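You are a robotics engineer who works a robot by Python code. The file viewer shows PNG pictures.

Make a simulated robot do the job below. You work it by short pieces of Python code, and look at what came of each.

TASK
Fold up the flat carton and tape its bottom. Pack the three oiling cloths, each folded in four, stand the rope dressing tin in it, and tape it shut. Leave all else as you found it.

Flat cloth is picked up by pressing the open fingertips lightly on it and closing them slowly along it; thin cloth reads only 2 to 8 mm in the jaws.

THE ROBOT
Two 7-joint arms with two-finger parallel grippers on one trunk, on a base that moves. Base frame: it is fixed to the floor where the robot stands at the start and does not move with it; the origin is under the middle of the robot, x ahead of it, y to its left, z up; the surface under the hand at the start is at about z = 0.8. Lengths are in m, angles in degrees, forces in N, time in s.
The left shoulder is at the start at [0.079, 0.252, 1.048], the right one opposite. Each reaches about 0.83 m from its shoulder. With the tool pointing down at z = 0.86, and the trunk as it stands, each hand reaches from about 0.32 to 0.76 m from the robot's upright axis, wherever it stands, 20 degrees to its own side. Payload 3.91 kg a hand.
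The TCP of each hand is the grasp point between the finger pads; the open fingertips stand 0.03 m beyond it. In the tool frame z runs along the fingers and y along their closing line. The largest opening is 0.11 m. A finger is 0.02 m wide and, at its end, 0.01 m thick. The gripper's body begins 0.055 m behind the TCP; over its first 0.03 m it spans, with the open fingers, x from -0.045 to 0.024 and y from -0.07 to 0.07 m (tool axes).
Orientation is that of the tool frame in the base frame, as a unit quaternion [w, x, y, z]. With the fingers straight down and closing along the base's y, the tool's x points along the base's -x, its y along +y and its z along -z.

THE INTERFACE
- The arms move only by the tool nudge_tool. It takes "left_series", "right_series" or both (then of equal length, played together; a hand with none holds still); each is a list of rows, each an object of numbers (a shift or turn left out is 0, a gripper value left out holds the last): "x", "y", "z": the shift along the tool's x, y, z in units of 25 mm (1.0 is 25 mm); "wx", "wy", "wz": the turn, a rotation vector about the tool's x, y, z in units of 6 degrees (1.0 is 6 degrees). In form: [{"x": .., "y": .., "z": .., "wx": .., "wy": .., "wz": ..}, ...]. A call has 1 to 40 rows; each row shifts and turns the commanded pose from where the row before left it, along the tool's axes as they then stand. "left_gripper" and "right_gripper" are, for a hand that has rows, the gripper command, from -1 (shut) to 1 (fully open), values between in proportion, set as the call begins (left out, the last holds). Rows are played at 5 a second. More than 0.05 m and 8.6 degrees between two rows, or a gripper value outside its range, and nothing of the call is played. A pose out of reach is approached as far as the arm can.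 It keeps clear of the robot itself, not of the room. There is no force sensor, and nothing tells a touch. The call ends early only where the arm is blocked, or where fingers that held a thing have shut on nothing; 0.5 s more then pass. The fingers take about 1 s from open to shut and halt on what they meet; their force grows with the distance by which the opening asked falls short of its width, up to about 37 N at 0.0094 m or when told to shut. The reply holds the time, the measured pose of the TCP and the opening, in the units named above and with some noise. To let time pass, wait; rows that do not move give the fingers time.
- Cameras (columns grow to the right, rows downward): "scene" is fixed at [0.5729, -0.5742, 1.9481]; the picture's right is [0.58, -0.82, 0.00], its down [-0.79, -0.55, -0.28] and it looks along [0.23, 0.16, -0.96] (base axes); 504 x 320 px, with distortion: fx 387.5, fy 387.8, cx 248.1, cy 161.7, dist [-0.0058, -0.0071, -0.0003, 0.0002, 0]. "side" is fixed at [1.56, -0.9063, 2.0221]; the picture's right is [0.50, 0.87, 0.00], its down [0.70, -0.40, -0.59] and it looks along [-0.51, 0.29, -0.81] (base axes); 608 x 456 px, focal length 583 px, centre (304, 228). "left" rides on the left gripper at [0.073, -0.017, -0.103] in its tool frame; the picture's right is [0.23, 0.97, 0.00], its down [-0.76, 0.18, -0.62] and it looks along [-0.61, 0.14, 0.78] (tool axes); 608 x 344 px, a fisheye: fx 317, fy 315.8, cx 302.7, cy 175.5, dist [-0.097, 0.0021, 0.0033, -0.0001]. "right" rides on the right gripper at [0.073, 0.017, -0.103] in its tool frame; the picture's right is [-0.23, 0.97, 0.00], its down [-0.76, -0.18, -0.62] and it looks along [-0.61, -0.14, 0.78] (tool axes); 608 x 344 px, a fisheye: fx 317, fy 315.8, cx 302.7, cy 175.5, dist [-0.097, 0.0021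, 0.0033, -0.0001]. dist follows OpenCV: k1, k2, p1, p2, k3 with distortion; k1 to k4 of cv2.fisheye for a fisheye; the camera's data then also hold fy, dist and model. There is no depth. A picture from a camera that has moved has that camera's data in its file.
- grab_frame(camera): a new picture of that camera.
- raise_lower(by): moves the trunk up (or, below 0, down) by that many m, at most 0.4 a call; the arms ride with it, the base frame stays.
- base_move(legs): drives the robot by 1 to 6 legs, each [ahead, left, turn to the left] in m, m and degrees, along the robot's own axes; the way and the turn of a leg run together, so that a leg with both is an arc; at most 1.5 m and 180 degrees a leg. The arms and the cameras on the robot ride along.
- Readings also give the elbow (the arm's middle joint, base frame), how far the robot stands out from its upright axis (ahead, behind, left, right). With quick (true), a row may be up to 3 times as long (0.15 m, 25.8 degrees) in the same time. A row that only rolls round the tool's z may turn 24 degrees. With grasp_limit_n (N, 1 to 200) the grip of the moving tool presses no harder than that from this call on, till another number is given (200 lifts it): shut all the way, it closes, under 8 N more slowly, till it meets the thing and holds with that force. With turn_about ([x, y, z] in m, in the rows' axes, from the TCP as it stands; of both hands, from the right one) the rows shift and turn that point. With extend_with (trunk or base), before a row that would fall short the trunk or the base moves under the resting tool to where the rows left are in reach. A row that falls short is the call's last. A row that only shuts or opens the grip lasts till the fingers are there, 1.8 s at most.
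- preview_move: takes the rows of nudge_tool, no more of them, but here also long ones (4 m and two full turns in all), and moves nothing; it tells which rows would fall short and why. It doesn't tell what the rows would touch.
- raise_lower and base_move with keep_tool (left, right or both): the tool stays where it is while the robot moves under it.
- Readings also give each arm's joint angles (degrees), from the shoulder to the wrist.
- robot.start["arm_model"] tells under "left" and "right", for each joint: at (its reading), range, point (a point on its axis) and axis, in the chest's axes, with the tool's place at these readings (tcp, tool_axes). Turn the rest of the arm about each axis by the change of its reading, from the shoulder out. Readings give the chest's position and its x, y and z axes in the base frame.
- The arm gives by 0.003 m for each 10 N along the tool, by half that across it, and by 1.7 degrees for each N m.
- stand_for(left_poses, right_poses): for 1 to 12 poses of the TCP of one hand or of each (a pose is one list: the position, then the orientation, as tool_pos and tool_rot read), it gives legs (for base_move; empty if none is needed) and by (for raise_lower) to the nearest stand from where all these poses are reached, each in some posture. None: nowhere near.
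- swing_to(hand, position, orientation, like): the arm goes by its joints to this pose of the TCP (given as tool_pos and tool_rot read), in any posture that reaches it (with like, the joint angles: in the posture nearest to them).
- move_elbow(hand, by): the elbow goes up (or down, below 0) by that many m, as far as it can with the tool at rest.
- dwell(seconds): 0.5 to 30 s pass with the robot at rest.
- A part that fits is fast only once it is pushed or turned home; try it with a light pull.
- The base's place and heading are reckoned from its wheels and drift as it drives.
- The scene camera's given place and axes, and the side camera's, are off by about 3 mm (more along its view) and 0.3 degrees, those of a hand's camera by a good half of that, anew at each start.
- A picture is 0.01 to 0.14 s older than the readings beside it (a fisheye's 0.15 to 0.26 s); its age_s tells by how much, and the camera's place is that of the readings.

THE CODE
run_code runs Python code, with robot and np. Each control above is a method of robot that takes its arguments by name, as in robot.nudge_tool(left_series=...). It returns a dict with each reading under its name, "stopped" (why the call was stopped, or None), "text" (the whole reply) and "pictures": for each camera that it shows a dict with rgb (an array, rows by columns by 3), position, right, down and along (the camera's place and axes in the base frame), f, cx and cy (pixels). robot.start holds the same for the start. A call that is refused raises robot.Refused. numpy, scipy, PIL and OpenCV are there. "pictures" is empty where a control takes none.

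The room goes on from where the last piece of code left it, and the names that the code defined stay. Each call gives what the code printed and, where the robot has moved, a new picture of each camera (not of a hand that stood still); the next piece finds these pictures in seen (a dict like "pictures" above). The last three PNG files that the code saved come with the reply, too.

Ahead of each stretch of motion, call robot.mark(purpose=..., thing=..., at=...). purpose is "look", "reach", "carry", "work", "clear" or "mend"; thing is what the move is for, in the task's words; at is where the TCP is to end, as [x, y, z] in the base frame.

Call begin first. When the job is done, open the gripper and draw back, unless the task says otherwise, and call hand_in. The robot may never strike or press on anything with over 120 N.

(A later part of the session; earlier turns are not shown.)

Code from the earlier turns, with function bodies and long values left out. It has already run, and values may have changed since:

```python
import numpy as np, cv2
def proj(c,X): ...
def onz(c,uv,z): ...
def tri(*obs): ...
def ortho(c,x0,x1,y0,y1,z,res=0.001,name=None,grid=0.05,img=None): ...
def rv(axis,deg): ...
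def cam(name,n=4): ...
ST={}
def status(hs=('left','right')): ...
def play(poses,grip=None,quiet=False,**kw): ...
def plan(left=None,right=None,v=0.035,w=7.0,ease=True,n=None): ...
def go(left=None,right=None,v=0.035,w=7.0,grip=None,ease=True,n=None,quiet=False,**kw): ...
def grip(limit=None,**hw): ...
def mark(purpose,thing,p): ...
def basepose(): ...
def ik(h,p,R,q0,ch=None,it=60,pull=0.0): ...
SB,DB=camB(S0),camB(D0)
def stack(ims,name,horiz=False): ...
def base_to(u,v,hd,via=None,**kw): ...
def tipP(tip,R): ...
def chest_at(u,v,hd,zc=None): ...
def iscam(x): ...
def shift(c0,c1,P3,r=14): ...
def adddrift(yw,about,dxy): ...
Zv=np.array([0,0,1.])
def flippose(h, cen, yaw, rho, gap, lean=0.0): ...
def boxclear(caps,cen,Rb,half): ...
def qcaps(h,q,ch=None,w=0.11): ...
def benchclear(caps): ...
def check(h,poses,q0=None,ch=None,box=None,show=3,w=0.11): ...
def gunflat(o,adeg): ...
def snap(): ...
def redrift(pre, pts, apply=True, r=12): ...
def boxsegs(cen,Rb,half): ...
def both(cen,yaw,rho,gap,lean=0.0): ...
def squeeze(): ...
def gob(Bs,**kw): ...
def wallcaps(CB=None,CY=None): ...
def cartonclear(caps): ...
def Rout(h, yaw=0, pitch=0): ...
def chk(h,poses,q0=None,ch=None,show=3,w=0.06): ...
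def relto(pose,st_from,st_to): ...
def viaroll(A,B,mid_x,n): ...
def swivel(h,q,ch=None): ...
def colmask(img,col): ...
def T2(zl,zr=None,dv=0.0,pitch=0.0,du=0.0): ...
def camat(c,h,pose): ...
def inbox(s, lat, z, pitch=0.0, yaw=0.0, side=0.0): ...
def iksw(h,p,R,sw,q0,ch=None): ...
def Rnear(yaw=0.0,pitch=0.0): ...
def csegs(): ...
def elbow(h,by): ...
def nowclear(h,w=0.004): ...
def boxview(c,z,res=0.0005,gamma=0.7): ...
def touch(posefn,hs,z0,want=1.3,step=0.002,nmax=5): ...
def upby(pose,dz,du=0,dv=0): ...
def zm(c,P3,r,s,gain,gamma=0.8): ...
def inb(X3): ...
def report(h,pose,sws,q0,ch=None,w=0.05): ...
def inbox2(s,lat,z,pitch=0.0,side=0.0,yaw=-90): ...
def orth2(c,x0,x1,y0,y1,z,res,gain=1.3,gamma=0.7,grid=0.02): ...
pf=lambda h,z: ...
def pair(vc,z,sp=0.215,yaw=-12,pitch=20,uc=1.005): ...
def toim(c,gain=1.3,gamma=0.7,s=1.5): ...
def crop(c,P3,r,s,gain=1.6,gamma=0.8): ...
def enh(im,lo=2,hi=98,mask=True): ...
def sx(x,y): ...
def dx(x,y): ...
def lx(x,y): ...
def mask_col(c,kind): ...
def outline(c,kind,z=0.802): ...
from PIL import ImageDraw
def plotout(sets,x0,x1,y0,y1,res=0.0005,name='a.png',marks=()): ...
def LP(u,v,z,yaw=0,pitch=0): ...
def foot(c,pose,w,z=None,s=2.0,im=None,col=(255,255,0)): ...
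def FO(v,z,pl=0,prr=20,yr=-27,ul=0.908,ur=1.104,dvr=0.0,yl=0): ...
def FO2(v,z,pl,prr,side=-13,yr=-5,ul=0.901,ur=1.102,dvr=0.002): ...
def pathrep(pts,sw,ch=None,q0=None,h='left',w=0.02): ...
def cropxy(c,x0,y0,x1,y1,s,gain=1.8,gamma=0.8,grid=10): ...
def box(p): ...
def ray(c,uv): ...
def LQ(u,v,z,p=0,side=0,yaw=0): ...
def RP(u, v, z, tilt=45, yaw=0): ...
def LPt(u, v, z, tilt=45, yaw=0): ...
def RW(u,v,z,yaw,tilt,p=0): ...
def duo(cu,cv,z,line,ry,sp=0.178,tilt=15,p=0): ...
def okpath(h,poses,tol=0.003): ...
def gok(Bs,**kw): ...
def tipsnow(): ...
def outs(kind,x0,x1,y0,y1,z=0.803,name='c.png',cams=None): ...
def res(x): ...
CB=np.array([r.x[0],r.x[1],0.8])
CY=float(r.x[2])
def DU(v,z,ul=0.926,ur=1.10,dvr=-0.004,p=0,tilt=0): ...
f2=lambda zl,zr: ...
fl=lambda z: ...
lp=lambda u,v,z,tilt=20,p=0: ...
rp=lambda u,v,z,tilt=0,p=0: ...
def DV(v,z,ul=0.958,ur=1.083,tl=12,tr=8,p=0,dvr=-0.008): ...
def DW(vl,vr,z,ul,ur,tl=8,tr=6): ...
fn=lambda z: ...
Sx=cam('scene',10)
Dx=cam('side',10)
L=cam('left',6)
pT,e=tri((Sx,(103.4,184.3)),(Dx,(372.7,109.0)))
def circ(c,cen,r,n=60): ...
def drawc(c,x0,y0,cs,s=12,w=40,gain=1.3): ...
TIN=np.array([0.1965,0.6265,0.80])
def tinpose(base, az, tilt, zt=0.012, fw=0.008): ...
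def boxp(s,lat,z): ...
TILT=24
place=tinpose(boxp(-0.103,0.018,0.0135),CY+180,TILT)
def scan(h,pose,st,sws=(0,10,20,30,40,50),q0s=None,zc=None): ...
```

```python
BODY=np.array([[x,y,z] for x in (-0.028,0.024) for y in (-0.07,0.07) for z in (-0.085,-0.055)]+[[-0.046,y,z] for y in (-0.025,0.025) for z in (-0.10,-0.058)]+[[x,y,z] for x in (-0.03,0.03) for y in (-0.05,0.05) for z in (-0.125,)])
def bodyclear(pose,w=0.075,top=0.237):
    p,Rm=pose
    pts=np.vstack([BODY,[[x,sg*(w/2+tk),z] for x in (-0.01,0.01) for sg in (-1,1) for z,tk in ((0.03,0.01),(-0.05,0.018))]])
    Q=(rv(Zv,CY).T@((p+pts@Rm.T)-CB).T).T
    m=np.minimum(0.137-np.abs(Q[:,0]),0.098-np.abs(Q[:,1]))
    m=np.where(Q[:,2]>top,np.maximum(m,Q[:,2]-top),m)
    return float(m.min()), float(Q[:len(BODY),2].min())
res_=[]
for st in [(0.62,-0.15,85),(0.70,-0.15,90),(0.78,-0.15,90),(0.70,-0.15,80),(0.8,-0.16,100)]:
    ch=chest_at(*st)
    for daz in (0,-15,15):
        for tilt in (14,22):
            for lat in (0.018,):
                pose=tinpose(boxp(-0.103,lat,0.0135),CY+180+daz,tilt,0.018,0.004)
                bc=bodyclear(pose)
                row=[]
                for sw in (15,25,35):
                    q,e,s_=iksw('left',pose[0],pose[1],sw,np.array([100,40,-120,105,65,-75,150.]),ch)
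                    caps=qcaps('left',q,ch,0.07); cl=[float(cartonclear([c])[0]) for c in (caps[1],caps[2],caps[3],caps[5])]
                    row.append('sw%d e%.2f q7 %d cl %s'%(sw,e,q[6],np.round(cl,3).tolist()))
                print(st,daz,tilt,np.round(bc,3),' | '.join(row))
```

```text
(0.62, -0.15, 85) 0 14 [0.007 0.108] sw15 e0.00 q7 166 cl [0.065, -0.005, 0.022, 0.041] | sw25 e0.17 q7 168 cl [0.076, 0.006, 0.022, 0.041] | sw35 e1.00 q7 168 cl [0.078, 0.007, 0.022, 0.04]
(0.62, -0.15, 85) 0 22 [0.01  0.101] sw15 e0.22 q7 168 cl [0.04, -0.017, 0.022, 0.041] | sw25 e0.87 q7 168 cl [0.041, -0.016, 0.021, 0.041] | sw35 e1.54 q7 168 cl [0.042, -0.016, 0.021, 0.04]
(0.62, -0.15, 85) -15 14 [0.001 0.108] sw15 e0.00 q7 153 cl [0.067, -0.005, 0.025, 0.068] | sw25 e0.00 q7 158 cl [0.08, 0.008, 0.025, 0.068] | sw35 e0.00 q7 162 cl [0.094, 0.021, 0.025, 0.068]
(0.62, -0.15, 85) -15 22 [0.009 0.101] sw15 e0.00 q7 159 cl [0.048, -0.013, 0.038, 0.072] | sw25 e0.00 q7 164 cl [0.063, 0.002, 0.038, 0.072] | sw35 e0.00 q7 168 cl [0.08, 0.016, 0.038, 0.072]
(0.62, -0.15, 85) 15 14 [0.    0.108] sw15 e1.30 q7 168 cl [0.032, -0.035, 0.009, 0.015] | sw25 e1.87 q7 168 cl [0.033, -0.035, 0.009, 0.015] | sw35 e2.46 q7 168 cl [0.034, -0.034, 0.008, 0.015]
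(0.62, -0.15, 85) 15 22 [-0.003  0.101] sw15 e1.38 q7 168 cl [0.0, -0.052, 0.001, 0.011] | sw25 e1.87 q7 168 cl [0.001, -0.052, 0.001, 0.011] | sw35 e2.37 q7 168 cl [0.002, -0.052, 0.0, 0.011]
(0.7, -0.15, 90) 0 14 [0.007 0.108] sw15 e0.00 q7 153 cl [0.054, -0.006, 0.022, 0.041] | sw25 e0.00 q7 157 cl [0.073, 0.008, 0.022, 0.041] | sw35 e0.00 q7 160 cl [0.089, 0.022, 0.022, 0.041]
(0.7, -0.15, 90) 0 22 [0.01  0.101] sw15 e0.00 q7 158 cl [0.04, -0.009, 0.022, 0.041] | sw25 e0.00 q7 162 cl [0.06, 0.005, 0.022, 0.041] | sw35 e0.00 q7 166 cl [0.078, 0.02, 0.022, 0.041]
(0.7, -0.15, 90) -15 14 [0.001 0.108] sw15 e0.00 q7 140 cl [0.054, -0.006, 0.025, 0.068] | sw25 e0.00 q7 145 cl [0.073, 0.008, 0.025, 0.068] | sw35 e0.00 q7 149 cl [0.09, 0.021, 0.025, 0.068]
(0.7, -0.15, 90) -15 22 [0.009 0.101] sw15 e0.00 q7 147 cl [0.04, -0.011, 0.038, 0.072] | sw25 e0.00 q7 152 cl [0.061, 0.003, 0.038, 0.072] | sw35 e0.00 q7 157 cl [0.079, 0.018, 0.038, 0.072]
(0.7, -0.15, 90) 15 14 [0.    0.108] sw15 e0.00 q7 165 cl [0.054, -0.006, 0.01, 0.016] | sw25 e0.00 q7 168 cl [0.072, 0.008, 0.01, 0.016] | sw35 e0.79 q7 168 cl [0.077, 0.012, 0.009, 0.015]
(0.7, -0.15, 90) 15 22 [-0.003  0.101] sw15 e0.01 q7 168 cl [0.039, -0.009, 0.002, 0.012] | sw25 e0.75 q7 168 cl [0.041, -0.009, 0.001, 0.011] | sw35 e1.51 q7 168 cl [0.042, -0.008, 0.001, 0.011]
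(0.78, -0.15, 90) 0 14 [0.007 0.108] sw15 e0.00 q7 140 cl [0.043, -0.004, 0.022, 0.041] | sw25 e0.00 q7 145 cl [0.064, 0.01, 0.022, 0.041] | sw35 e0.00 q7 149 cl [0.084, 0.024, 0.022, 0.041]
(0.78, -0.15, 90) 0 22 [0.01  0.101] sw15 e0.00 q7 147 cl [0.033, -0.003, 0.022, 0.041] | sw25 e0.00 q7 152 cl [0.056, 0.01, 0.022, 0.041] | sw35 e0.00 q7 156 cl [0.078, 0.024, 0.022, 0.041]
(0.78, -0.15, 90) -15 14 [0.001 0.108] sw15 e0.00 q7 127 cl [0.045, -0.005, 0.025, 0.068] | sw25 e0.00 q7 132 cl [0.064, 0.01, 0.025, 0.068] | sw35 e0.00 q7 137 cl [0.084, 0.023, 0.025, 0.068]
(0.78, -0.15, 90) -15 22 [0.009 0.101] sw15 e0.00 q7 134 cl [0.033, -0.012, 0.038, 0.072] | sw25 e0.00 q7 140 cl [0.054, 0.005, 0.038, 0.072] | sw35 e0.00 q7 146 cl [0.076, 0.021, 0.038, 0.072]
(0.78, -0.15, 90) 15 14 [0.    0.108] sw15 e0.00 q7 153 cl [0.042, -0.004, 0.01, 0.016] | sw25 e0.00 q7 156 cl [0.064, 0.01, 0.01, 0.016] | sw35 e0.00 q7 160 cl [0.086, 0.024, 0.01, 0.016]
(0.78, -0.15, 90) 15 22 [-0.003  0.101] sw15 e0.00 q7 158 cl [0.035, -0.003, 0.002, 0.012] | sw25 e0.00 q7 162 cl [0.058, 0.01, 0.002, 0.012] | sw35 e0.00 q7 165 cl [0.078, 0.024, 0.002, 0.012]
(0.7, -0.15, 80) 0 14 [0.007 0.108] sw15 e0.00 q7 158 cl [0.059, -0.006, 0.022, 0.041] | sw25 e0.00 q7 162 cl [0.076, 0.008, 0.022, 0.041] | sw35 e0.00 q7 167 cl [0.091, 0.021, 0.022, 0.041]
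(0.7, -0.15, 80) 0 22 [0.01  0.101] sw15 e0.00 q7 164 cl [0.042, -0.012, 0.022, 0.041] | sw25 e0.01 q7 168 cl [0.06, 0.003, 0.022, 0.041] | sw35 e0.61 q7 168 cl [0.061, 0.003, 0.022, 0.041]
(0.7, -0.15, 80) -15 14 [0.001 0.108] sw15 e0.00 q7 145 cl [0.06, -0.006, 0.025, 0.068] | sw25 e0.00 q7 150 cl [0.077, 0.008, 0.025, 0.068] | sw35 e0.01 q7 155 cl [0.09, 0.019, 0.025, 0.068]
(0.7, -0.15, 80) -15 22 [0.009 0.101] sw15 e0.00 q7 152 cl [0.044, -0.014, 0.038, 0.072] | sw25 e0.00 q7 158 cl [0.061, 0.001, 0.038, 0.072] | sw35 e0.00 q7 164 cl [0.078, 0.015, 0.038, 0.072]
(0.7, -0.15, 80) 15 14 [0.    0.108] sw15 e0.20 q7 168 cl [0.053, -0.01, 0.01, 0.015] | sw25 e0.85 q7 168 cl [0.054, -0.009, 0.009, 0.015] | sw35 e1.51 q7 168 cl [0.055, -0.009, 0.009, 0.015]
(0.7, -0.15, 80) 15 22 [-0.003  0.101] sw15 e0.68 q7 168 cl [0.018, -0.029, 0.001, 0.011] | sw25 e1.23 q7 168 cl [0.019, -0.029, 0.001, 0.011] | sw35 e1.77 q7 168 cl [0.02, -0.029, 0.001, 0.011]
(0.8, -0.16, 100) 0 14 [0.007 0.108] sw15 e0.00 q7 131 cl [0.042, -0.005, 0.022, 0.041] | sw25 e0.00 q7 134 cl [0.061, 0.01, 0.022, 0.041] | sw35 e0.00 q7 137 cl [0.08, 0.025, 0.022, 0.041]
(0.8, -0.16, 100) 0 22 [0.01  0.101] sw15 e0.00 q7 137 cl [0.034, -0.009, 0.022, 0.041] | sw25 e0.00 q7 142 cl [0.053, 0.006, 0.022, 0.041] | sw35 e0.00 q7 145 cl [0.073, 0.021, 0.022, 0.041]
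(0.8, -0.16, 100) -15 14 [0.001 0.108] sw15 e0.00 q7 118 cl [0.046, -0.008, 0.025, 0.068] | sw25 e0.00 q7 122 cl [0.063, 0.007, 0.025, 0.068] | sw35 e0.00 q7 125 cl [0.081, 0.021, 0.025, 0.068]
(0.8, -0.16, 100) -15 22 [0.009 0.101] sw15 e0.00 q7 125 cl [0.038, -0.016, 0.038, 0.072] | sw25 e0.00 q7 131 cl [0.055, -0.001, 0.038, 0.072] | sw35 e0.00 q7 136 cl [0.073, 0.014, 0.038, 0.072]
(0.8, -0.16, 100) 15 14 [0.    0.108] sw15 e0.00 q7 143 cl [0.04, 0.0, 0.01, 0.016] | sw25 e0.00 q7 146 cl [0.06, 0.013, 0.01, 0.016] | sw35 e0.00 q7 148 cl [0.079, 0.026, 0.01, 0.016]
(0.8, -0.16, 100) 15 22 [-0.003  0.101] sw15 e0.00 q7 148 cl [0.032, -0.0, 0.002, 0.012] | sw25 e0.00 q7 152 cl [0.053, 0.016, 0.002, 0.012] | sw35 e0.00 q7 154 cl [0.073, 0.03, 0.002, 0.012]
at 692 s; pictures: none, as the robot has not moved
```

```python
import inspect
status()
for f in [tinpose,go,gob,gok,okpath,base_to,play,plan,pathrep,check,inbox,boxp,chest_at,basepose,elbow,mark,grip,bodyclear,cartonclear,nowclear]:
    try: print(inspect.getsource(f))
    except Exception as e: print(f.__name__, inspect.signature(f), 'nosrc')
c=cam('scene',4); c2=cam('side',4)
toim(c,1,1,2).save('a.png'); toim(c2,1,1,2).save('b.png')
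```

```text
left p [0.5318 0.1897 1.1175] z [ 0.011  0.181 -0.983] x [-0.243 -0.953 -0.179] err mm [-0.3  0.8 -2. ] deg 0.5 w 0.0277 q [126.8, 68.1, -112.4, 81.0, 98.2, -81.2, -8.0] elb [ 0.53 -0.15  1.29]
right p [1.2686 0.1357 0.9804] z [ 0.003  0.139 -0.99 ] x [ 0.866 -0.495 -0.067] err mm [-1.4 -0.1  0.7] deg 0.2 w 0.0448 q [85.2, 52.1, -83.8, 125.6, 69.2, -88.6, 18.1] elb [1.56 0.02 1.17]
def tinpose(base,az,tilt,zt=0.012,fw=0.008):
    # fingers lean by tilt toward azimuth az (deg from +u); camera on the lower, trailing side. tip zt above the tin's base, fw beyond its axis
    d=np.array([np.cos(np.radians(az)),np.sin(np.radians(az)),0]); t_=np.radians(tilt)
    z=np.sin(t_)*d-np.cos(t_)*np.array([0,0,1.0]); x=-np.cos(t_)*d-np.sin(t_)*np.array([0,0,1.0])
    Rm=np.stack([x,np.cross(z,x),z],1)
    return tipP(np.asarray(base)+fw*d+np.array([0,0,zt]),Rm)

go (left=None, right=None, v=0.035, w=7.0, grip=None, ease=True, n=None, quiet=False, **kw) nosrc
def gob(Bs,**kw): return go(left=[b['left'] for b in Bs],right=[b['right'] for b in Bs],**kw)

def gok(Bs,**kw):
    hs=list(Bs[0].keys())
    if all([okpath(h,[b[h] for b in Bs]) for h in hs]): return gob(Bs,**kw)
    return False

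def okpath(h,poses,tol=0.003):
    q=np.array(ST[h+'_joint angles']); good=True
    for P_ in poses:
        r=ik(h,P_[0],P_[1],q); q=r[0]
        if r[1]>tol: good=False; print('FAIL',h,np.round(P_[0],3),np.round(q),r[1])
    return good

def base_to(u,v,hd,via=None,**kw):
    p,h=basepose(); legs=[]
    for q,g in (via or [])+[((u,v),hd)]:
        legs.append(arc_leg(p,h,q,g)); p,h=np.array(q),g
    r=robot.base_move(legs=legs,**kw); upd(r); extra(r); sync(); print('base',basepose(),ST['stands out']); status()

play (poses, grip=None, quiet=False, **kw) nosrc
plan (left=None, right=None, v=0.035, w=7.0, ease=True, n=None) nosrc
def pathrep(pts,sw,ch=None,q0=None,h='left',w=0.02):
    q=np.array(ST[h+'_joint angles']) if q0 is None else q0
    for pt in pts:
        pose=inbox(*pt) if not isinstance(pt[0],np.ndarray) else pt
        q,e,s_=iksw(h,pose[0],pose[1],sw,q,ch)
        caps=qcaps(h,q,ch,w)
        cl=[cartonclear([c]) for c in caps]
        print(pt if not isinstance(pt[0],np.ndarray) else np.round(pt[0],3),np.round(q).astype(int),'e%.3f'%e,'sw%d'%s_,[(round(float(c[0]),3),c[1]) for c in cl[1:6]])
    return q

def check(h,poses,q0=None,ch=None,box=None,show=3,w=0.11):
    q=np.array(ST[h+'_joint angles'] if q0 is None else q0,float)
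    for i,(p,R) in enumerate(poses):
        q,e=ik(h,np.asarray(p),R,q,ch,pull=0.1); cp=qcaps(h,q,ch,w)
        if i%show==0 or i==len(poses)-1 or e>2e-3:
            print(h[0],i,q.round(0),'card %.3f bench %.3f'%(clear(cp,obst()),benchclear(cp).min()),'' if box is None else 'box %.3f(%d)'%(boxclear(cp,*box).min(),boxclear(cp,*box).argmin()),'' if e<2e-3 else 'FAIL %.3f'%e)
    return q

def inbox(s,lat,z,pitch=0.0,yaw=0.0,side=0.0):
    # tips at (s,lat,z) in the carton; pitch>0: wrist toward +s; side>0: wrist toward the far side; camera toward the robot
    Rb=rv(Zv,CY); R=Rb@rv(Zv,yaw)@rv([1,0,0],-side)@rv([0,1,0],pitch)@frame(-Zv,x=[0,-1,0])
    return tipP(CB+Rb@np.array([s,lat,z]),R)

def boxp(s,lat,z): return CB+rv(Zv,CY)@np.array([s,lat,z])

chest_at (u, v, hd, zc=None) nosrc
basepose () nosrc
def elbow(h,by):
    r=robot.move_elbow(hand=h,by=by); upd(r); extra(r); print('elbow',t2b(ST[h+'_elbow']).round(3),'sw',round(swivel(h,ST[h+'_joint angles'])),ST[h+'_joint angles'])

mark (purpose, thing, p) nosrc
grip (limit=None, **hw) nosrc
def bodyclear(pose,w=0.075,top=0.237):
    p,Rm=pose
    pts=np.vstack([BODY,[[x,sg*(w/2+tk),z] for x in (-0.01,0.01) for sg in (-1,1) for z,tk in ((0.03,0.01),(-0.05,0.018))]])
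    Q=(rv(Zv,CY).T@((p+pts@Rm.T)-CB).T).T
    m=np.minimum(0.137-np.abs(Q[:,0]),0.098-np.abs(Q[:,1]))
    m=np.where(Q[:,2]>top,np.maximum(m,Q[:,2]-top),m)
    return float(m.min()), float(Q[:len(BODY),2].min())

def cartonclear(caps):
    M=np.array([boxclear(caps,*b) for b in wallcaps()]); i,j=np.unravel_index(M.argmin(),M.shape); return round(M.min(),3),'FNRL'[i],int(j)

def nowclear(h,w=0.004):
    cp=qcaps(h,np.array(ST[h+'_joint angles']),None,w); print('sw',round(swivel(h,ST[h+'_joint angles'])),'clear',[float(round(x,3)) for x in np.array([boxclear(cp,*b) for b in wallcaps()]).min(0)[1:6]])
at 692 s; pictures: a.png, b.png
```

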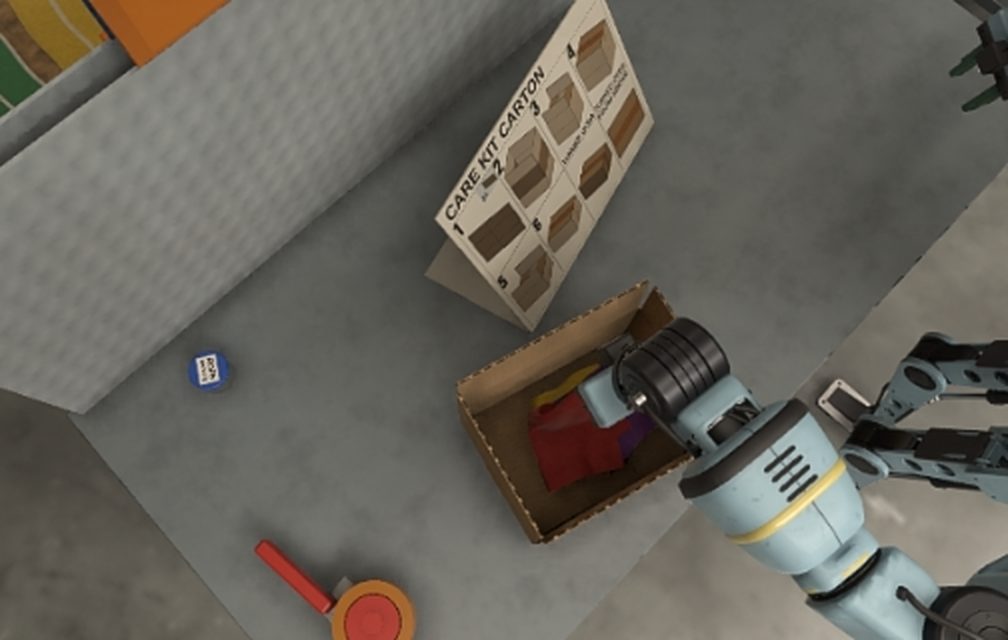

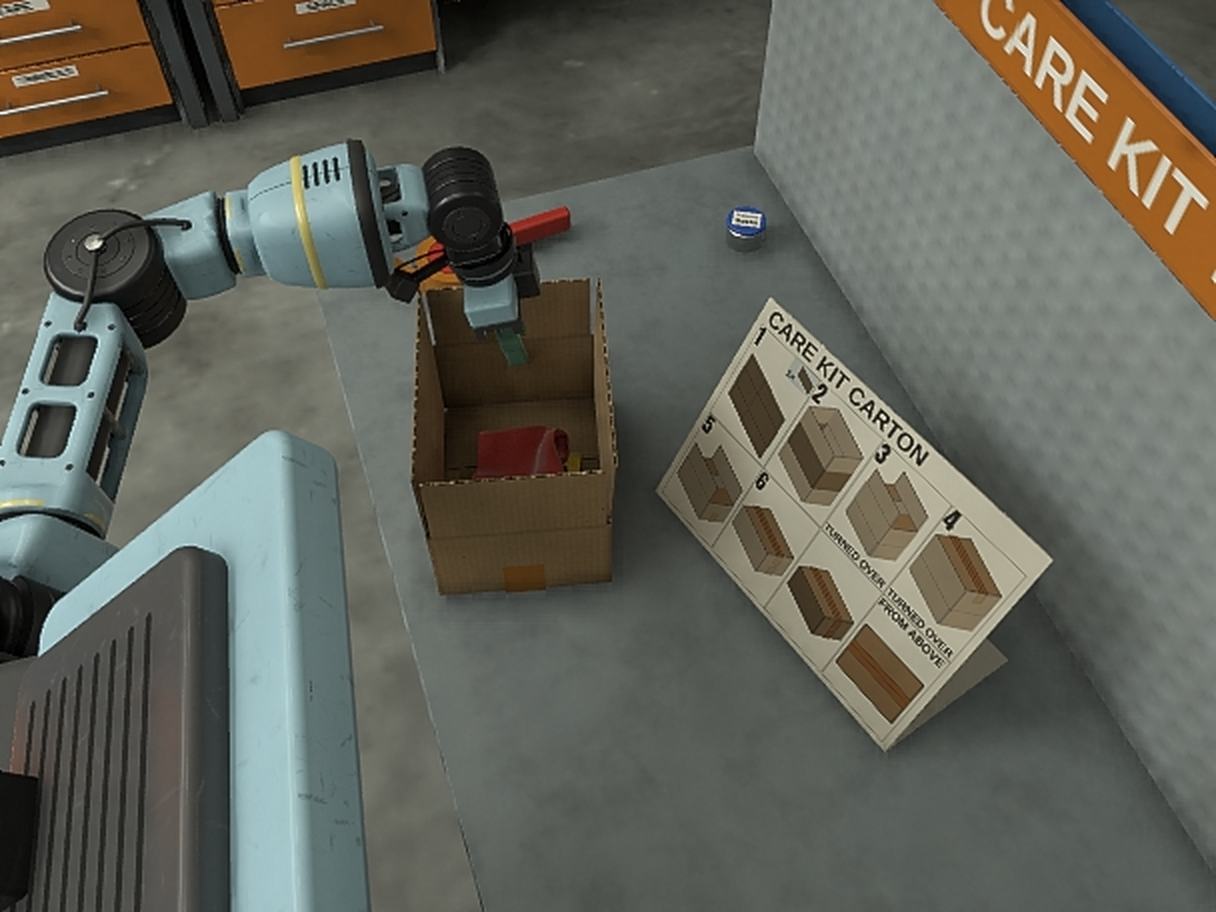

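```python
print(basepose(), ST['stands out'])
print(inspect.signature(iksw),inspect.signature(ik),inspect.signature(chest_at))
q0=np.array(ST['left_joint angles'])
for st in [(0.45,-0.17,70),(0.47,-0.15,75),(0.50,-0.15,80),(0.52,-0.14,85)]:
  for zc in [1.2405,1.17]:
    ch=chest_at(*st,zc)
    out=[]
    for az in (85,100):
      for tilt in (18,22,26):
        P_=tinpose(TIN,az,tilt,0.018,0.004)
        r=ik('left',P_[0],P_[1],q0,ch)
        out.append((az,tilt,round(r[1],3),int(r[0][3]),int(r[0][5]),int(r[0][6])))
    print(st,zc,out)
```

```text
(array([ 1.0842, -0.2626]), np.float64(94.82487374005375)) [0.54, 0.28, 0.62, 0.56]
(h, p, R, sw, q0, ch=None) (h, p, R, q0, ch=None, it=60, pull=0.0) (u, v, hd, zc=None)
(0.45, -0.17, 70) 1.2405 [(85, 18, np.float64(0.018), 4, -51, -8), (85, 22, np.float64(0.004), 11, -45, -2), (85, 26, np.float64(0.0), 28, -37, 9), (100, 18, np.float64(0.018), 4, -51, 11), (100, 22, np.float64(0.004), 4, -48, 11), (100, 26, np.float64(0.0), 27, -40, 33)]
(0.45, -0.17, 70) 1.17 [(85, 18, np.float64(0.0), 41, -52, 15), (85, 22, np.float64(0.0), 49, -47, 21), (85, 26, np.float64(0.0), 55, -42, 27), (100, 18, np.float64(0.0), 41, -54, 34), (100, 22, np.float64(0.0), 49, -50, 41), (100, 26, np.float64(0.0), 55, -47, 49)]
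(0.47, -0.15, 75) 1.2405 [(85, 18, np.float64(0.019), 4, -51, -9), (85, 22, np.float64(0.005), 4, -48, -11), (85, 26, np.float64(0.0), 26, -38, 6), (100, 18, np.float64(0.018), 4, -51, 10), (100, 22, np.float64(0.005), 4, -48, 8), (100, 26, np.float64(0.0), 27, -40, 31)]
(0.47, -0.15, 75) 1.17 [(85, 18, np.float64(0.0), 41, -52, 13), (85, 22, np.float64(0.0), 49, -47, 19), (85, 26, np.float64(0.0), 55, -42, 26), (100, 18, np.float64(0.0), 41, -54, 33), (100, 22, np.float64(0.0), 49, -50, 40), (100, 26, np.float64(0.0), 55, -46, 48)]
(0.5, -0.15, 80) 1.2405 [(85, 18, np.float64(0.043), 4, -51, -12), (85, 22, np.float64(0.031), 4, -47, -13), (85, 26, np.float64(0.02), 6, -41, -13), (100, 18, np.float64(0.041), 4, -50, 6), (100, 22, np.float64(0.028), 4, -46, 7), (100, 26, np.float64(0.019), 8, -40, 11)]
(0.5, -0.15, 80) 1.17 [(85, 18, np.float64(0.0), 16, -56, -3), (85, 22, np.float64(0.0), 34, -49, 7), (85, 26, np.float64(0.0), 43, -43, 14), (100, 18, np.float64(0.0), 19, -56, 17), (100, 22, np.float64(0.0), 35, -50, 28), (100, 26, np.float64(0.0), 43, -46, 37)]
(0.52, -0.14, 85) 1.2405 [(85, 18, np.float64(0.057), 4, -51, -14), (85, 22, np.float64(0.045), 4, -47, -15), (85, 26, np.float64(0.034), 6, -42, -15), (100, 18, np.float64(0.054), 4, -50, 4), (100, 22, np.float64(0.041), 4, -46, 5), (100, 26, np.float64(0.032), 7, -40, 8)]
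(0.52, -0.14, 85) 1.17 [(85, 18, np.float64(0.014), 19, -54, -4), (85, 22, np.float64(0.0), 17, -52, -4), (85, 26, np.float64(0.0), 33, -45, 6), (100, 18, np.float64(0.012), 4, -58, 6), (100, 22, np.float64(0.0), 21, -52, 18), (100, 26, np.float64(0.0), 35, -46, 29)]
at 692 s; pictures: none, as the robot has not moved
```

```python
for st in [(0.45,-0.14,70),(0.44,-0.14,66)]:
    ch=chest_at(*st,1.2405)
    print(st,[(tilt,round(float(r[1]),3),int(r[0][3])) for tilt in (16,18,20,22,24) for r in [ik('left',*tinpose(TIN,90,tilt,0.018,0.004),q0,ch)]])
ch=chest_at(0.78,-0.15,90,1.2405)
for tilt in (18,21,24):
    print('tilt',tilt)
    pts=[tinpose(boxp(-0.103,0.018,z),CY+180,tilt,0.018,0.004) for z in (0.27,0.15,0.08,0.0135)]
    qq=q0.copy()
    # seed
    pathrep(pts,30,ch,qq,'left',0.06)
    print([bodyclear(p_,0.07) for p_ in pts])
```

```text
(0.45, -0.14, 70) [(16, 0.0, 27), (18, 0.0, 34), (20, 0.0, 38), (22, 0.0, 42), (24, 0.0, 46)]
(0.44, -0.14, 66) [(16, 0.0, 40), (18, 0.0, 44), (20, 0.0, 48), (22, 0.0, 51), (24, 0.0, 54)]
tilt 18
[0.439 0.225 1.117] [ 158   52 -144  126   98  -81  134] e0.026 sw28 [(0.268, 'N'), (0.228, 'N'), (0.213, 'F'), (0.123, 'F'), (0.15, 'F')]
[0.439 0.225 0.997] [ 137   53 -143  127   80  -73  144] e0.000 sw29 [(0.181, 'N'), (0.132, 'N'), (0.103, 'F'), (0.01, 'F'), (0.053, 'F')]
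[0.439 0.225 0.927] [ 123   52 -140  123   70  -70  148] e0.000 sw30 [(0.125, 'N'), (0.073, 'L'), (0.048, 'F'), (-0.012, 'F'), (0.041, 'F')]
[0.439 0.225 0.86 ] [ 109   51 -136  116   62  -67  151] e0.000 sw30 [(0.07, 'N'), (0.016, 'L'), (0.022, 'F'), (-0.012, 'F'), (0.041, 'F')]
[(0.047909830056250435, 0.3614233960200894), (0.009999999999999981, 0.2414233960200893), (0.009999999999999981, 0.17142339602008924), (0.009999999999999981, 0.10492339602008925)]
tilt 21
[0.441 0.224 1.116] [ 157   51 -143  127   96  -82  136] e0.000 sw29 [(0.268, 'N'), (0.227, 'N'), (0.21, 'F'), (0.122, 'F'), (0.145, 'F')]
[0.441 0.224 0.996] [ 135   52 -142  127   78  -75  147] e0.000 sw30 [(0.179, 'N'), (0.13, 'N'), (0.099, 'F'), (0.009, 'F'), (0.05, 'F')]
[0.441 0.224 0.926] [ 121   51 -139  123   68  -73  151] e0.000 sw30 [(0.122, 'N'), (0.072, 'L'), (0.045, 'F'), (-0.012, 'F'), (0.041, 'F')]
[0.441 0.224 0.86 ] [ 108   49 -136  117   60  -70  154] e0.000 sw30 [(0.068, 'N'), (0.016, 'L'), (0.022, 'F'), (-0.012, 'F'), (0.041, 'F')]
[(0.04741632050454708, 0.3587535054631749), (0.009999999999999981, 0.23875350546317484), (0.009999999999999981, 0.16875350546317489), (0.009999999999999981, 0.1022535054631749)]
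tilt 24
[0.442 0.224 1.115] [ 155   50 -142  128   94  -84  139] e0.000 sw30 [(0.265, 'N'), (0.224, 'N'), (0.205, 'F'), (0.12, 'F'), (0.139, 'F')]
[0.442 0.224 0.995] [ 134   50 -141  128   76  -78  149] e0.000 sw29 [(0.175, 'N'), (0.127, 'N'), (0.095, 'F'), (0.007, 'F'), (0.047, 'F')]
[0.442 0.224 0.925] [ 120   49 -138  123   66  -76  154] e0.000 sw30 [(0.119, 'N'), (0.071, 'L'), (0.043, 'F'), (-0.012, 'F'), (0.041, 'F')]
[0.442 0.224 0.859] [ 107   47 -135  117   59  -73  156] e0.000 sw30 [(0.065, 'N'), (0.017, 'L'), (0.022, 'F'), (-0.012, 'F'), (0.041, 'F')]
[(0.04693263356924199, 0.3558896844658019), (0.009999999999999967, 0.2358896844658018), (0.009999999999999967, 0.16588968446580185), (0.009999999999999967, 0.09938968446580186)]
at 692 s; pictures: none, as the robot has not moved
```

```python
from PIL import ImageDraw
p,h=basepose(); a=np.array([np.cos(np.radians(h)),np.sin(np.radians(h)),0]); l=np.array([-a[1],a[0],0]); O=np.array([p[0],p[1],0])
print(chest_at(p[0],p[1],h))
im=toim(c2,1,1,2); d=ImageDraw.Draw(im)
for x,col in ((0.10,'red'),(0.15,'lime'),(0.20,'yellow')):
    for y in (0.15,):
        pp=[O+a*x+l*y+Zv*z for z in (0.9,1.0,1.1,1.2,1.3,1.4)]
        uv=[np.array(proj(c2,q_)).ravel()*2 for q_ in pp]
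        d.line([tuple(u_) for u_ in uv],fill=col)
        for u_ in uv: d.ellipse([u_[0]-3,u_[1]-3,u_[0]+3,u_[1]+3],outline=col)
im.save('a.png')
```

```text
(array([ 1.0839, -0.2588,  1.2442]), array([[-0.082 , -0.9965, -0.0188],
       [ 0.9713, -0.0841,  0.2224],
       [-0.2232,  0.    ,  0.9748]]))
at 692 s; pictures: a.png
```

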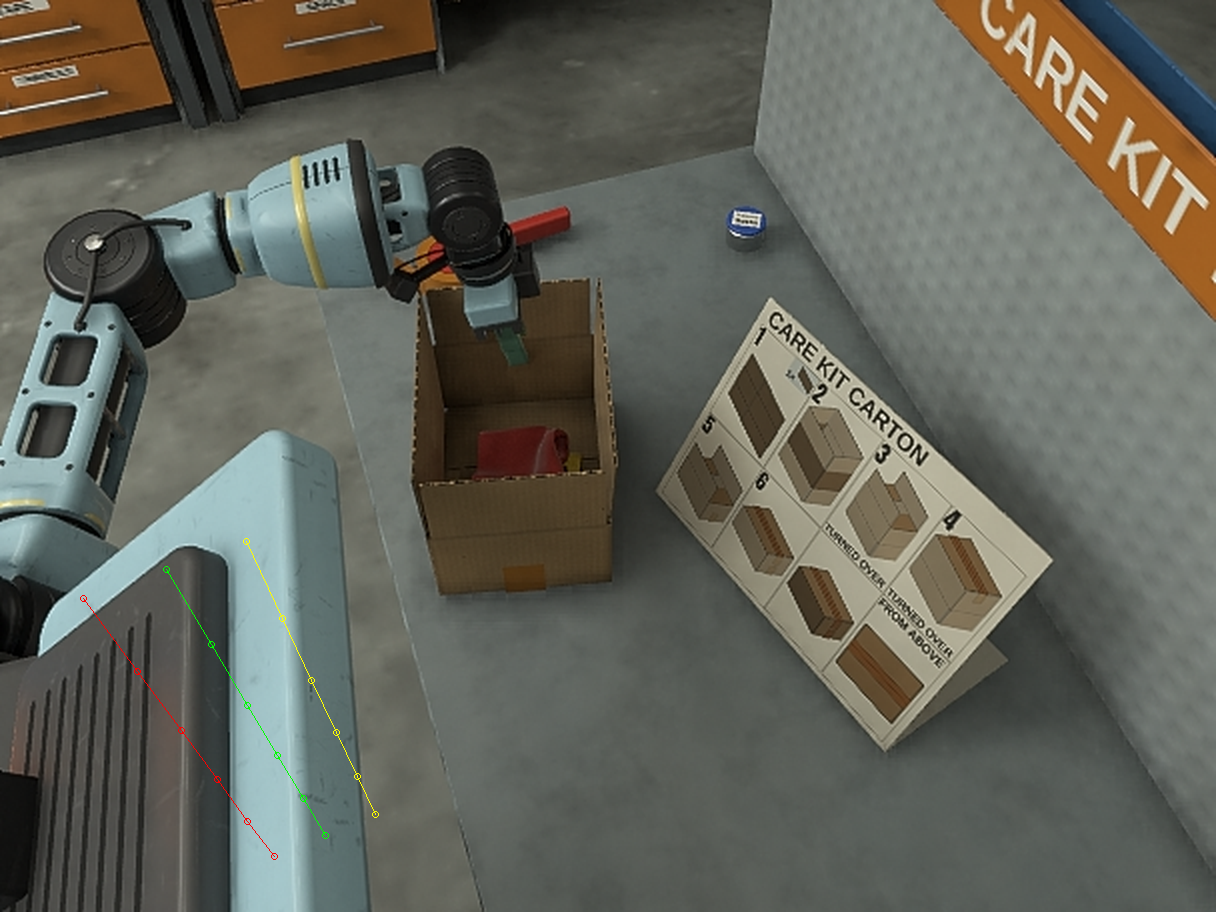

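```python
mark('reach','rope dressing tin',tinpose(TIN,88,20,0.018,0.004)[0])
base_to(0.45,-0.145,67)
c=cam('scene',6); c2=cam('side',4); cl=cam('left',3)
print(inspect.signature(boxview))
r=boxview(c,0.04)
print(type(r))
try: r.save('a.png')
except Exception as e: print(e)
toim(c2,1,1,2).save('b.png'); toim(cl,1.2,1,2).save('c.png')
```

```text
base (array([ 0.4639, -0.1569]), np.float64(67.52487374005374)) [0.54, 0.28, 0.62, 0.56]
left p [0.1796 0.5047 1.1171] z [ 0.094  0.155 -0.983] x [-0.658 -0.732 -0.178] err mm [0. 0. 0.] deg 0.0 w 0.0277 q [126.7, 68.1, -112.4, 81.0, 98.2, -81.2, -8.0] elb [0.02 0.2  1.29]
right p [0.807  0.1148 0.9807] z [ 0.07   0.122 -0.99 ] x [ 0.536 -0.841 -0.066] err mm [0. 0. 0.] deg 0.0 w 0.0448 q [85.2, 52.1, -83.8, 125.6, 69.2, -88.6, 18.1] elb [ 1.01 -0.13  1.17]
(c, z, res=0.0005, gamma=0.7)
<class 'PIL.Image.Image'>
at 699 s; pictures: scene, right, left, side, a.png, b.png, c.png
```

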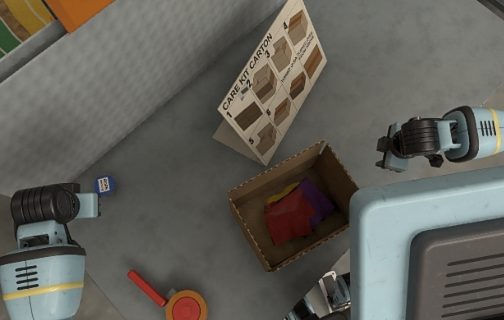

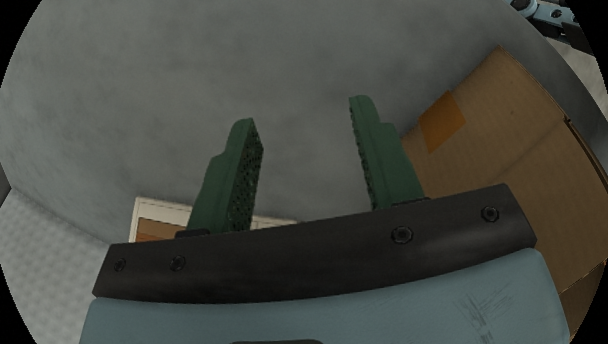

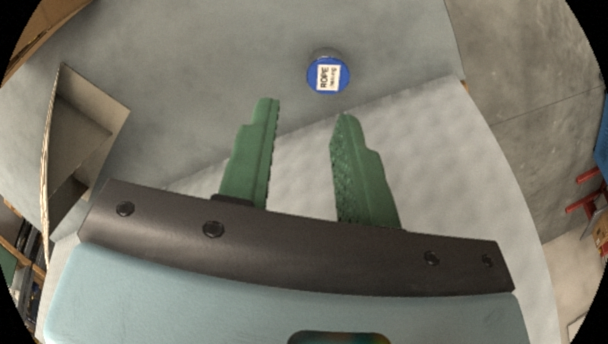

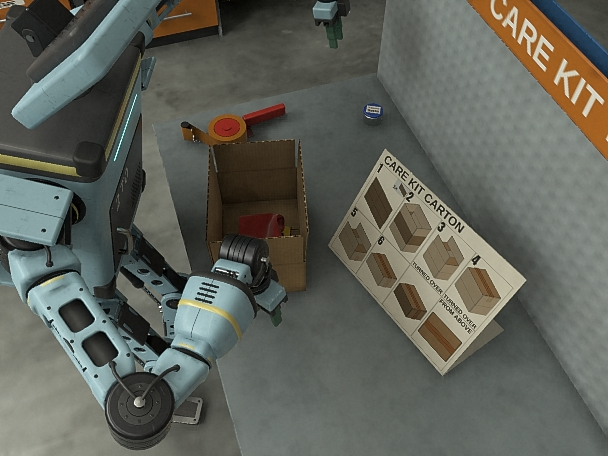

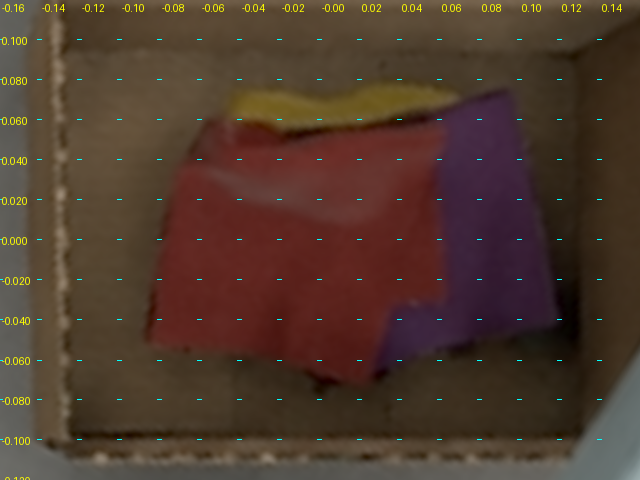

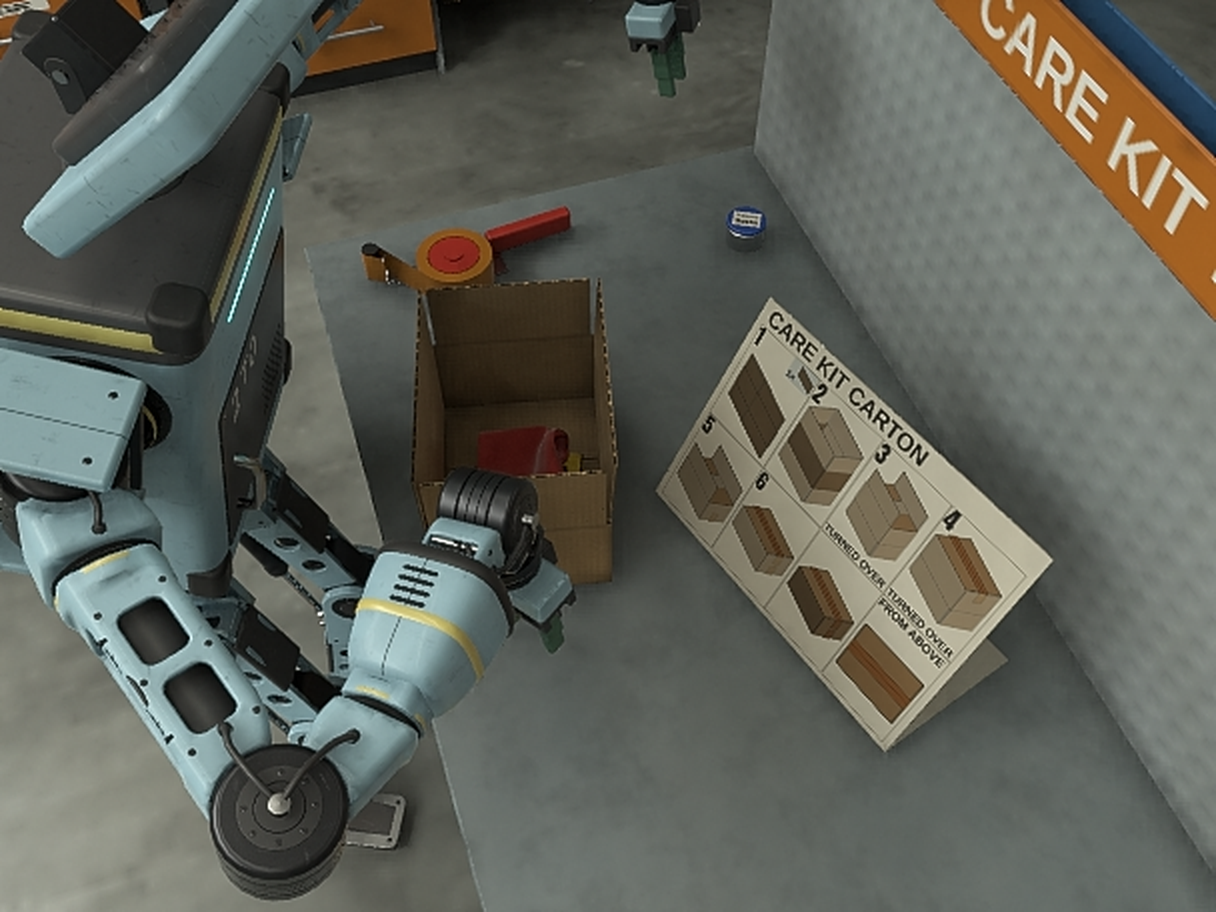

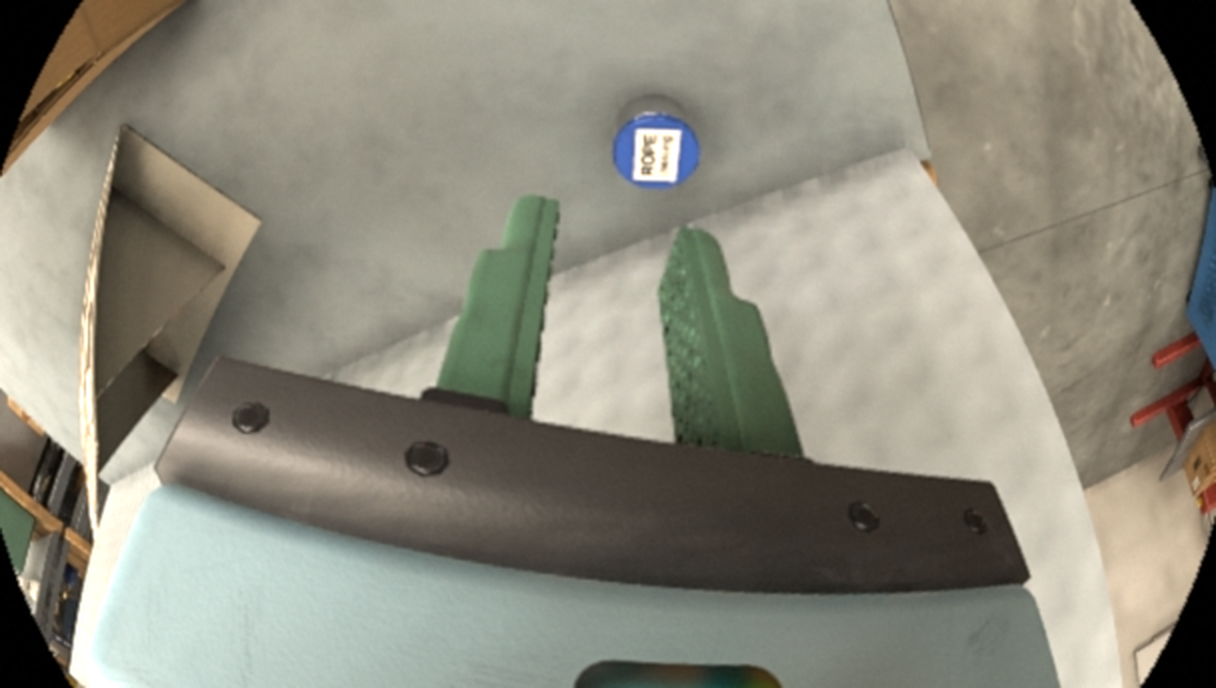

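```python
c2=cam('side',10); c=cam('scene',10)
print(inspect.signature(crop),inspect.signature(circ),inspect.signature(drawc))
a=crop(c2,boxp(-0.02,0.0,0.04),45,10,2.0); b=crop(c,boxp(0,0.0,0.04),50,9,2.0)
stack([a,b],'a.png',True)
print('tin lid by hand cam', onz(cl,(328.3,75.5),0.842))
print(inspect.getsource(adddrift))
```

```text
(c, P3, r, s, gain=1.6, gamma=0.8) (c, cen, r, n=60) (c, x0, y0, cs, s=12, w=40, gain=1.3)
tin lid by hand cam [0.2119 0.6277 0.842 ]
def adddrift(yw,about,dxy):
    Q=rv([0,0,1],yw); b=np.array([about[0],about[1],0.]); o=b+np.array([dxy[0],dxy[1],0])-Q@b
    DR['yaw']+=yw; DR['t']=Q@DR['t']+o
at 699 s; pictures: a.png
```

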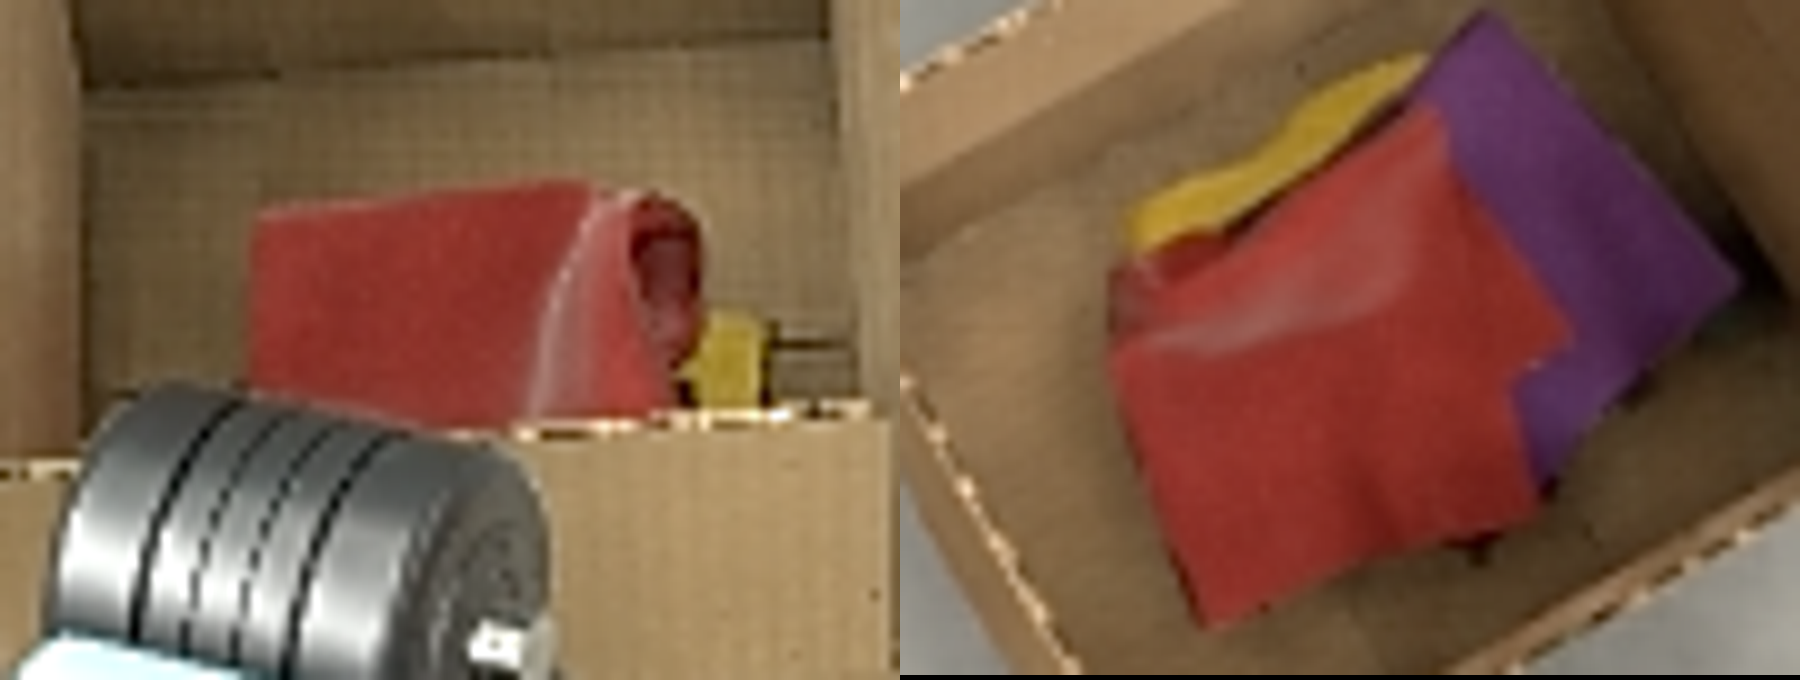

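```python
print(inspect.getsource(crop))
def uncrop(c,P3,r,s,xy):
    u,v=np.array(proj(c,P3)).ravel(); x0=int(u-r); y0=int(v-r*0.75)
    return (x0+xy[0]/s-0.5,y0+xy[1]/s-0.5)
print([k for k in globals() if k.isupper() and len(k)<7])
```

```text
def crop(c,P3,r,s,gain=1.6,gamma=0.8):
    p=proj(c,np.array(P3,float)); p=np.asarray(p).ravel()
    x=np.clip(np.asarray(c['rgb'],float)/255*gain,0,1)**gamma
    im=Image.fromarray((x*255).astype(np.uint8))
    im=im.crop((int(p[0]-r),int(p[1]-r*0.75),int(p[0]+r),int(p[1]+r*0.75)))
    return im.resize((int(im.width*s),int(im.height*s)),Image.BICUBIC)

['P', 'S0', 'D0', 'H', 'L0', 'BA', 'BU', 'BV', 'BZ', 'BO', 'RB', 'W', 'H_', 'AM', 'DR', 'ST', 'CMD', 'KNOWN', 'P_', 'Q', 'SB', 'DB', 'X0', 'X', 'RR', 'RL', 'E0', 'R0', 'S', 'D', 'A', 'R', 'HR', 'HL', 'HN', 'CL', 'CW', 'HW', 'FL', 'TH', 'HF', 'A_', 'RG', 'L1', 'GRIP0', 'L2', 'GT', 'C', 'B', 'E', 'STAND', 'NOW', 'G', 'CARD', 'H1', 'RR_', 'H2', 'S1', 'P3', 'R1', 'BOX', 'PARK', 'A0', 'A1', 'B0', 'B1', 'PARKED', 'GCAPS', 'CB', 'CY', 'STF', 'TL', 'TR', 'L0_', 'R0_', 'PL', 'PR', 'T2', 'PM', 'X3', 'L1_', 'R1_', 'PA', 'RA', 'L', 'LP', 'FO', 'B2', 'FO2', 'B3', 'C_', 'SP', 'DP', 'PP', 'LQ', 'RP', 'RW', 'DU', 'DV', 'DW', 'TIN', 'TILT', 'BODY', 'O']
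at 699 s; pictures: none, as the robot has not moved
```

```python
def uncrop(c,P3,r,s,xy):
    u,v=np.array(proj(c,P3)).ravel(); x0=int(u-r); y0=int(v-r*0.75)
    return (x0+xy[0]/s-0.5,y0+xy[1]/s-0.5)
for nm,sd,sc in [('near-left',(255,215),(1207-900,630)),('ridge-left',(590,185),(1113-900,352)),('far-left',(665,195),(1110-900,275)),('yellow',(760,315),(1130-900,215))]:
    r=tri((c2,uncrop(c2,boxp(-0.02,0,0.04),45,10,sd)),(c,uncrop(c,boxp(0,0,0.04),50,9,sc)))
    P3_=np.array(r[0] if isinstance(r,tuple) else r)
    print(nm,r,(rv(Zv,CY).T@(P3_-CB)).round(3))
print(type(SB), SB.keys() if isinstance(SB,dict) else '')
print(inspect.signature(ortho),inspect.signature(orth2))
toim(SB,1.2,0.9,2).save('a.png')
```

```text
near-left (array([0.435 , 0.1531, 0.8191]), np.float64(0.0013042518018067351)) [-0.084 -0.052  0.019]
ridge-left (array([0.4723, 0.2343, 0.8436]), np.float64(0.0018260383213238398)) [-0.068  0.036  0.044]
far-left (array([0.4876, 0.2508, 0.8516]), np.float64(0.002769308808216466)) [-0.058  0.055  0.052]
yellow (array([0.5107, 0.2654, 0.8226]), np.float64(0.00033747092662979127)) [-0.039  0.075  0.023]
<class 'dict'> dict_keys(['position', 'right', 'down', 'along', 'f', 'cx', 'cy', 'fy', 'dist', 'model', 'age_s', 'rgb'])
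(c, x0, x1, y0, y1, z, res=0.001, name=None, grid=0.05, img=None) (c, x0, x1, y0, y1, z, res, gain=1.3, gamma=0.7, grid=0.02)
at 699 s; pictures: a.png
```

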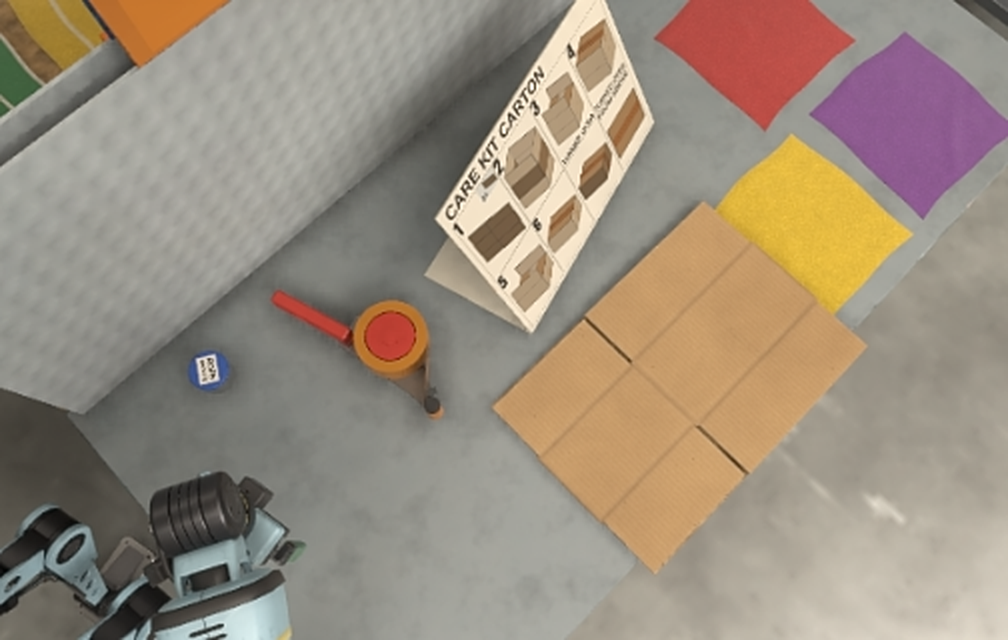

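```python
cs=[onz(SB,np.array(p_)/2,0.801) for p_ in [(655,37),(765,128),(854,40)]]
print('red sides',np.linalg.norm(cs[0]-cs[1]),np.linalg.norm(cs[1]-cs[2]))
cl=cam('left',5); cr=cam('right',5)
a=cropxy(cl,30,40,150,130,7,1.2); b=cropxy(cl,290,35,370,105,9,1.1); c3=cropxy(cr,460,20,560,100,8,2.0)
stack([a,b,c3],'a.png',True)
print('card bl',onz(cl,(61.5,62.5),0.80),'carton nr',onz(cr,(500,45),0.80))
```

```text
red sides 0.24692485989627083 0.2417046925699011
card bl [0.6026 0.3404 0.8   ] carton nr [0.6443 0.0404 0.8   ]
at 699 s; pictures: none, as the robot has not moved
```

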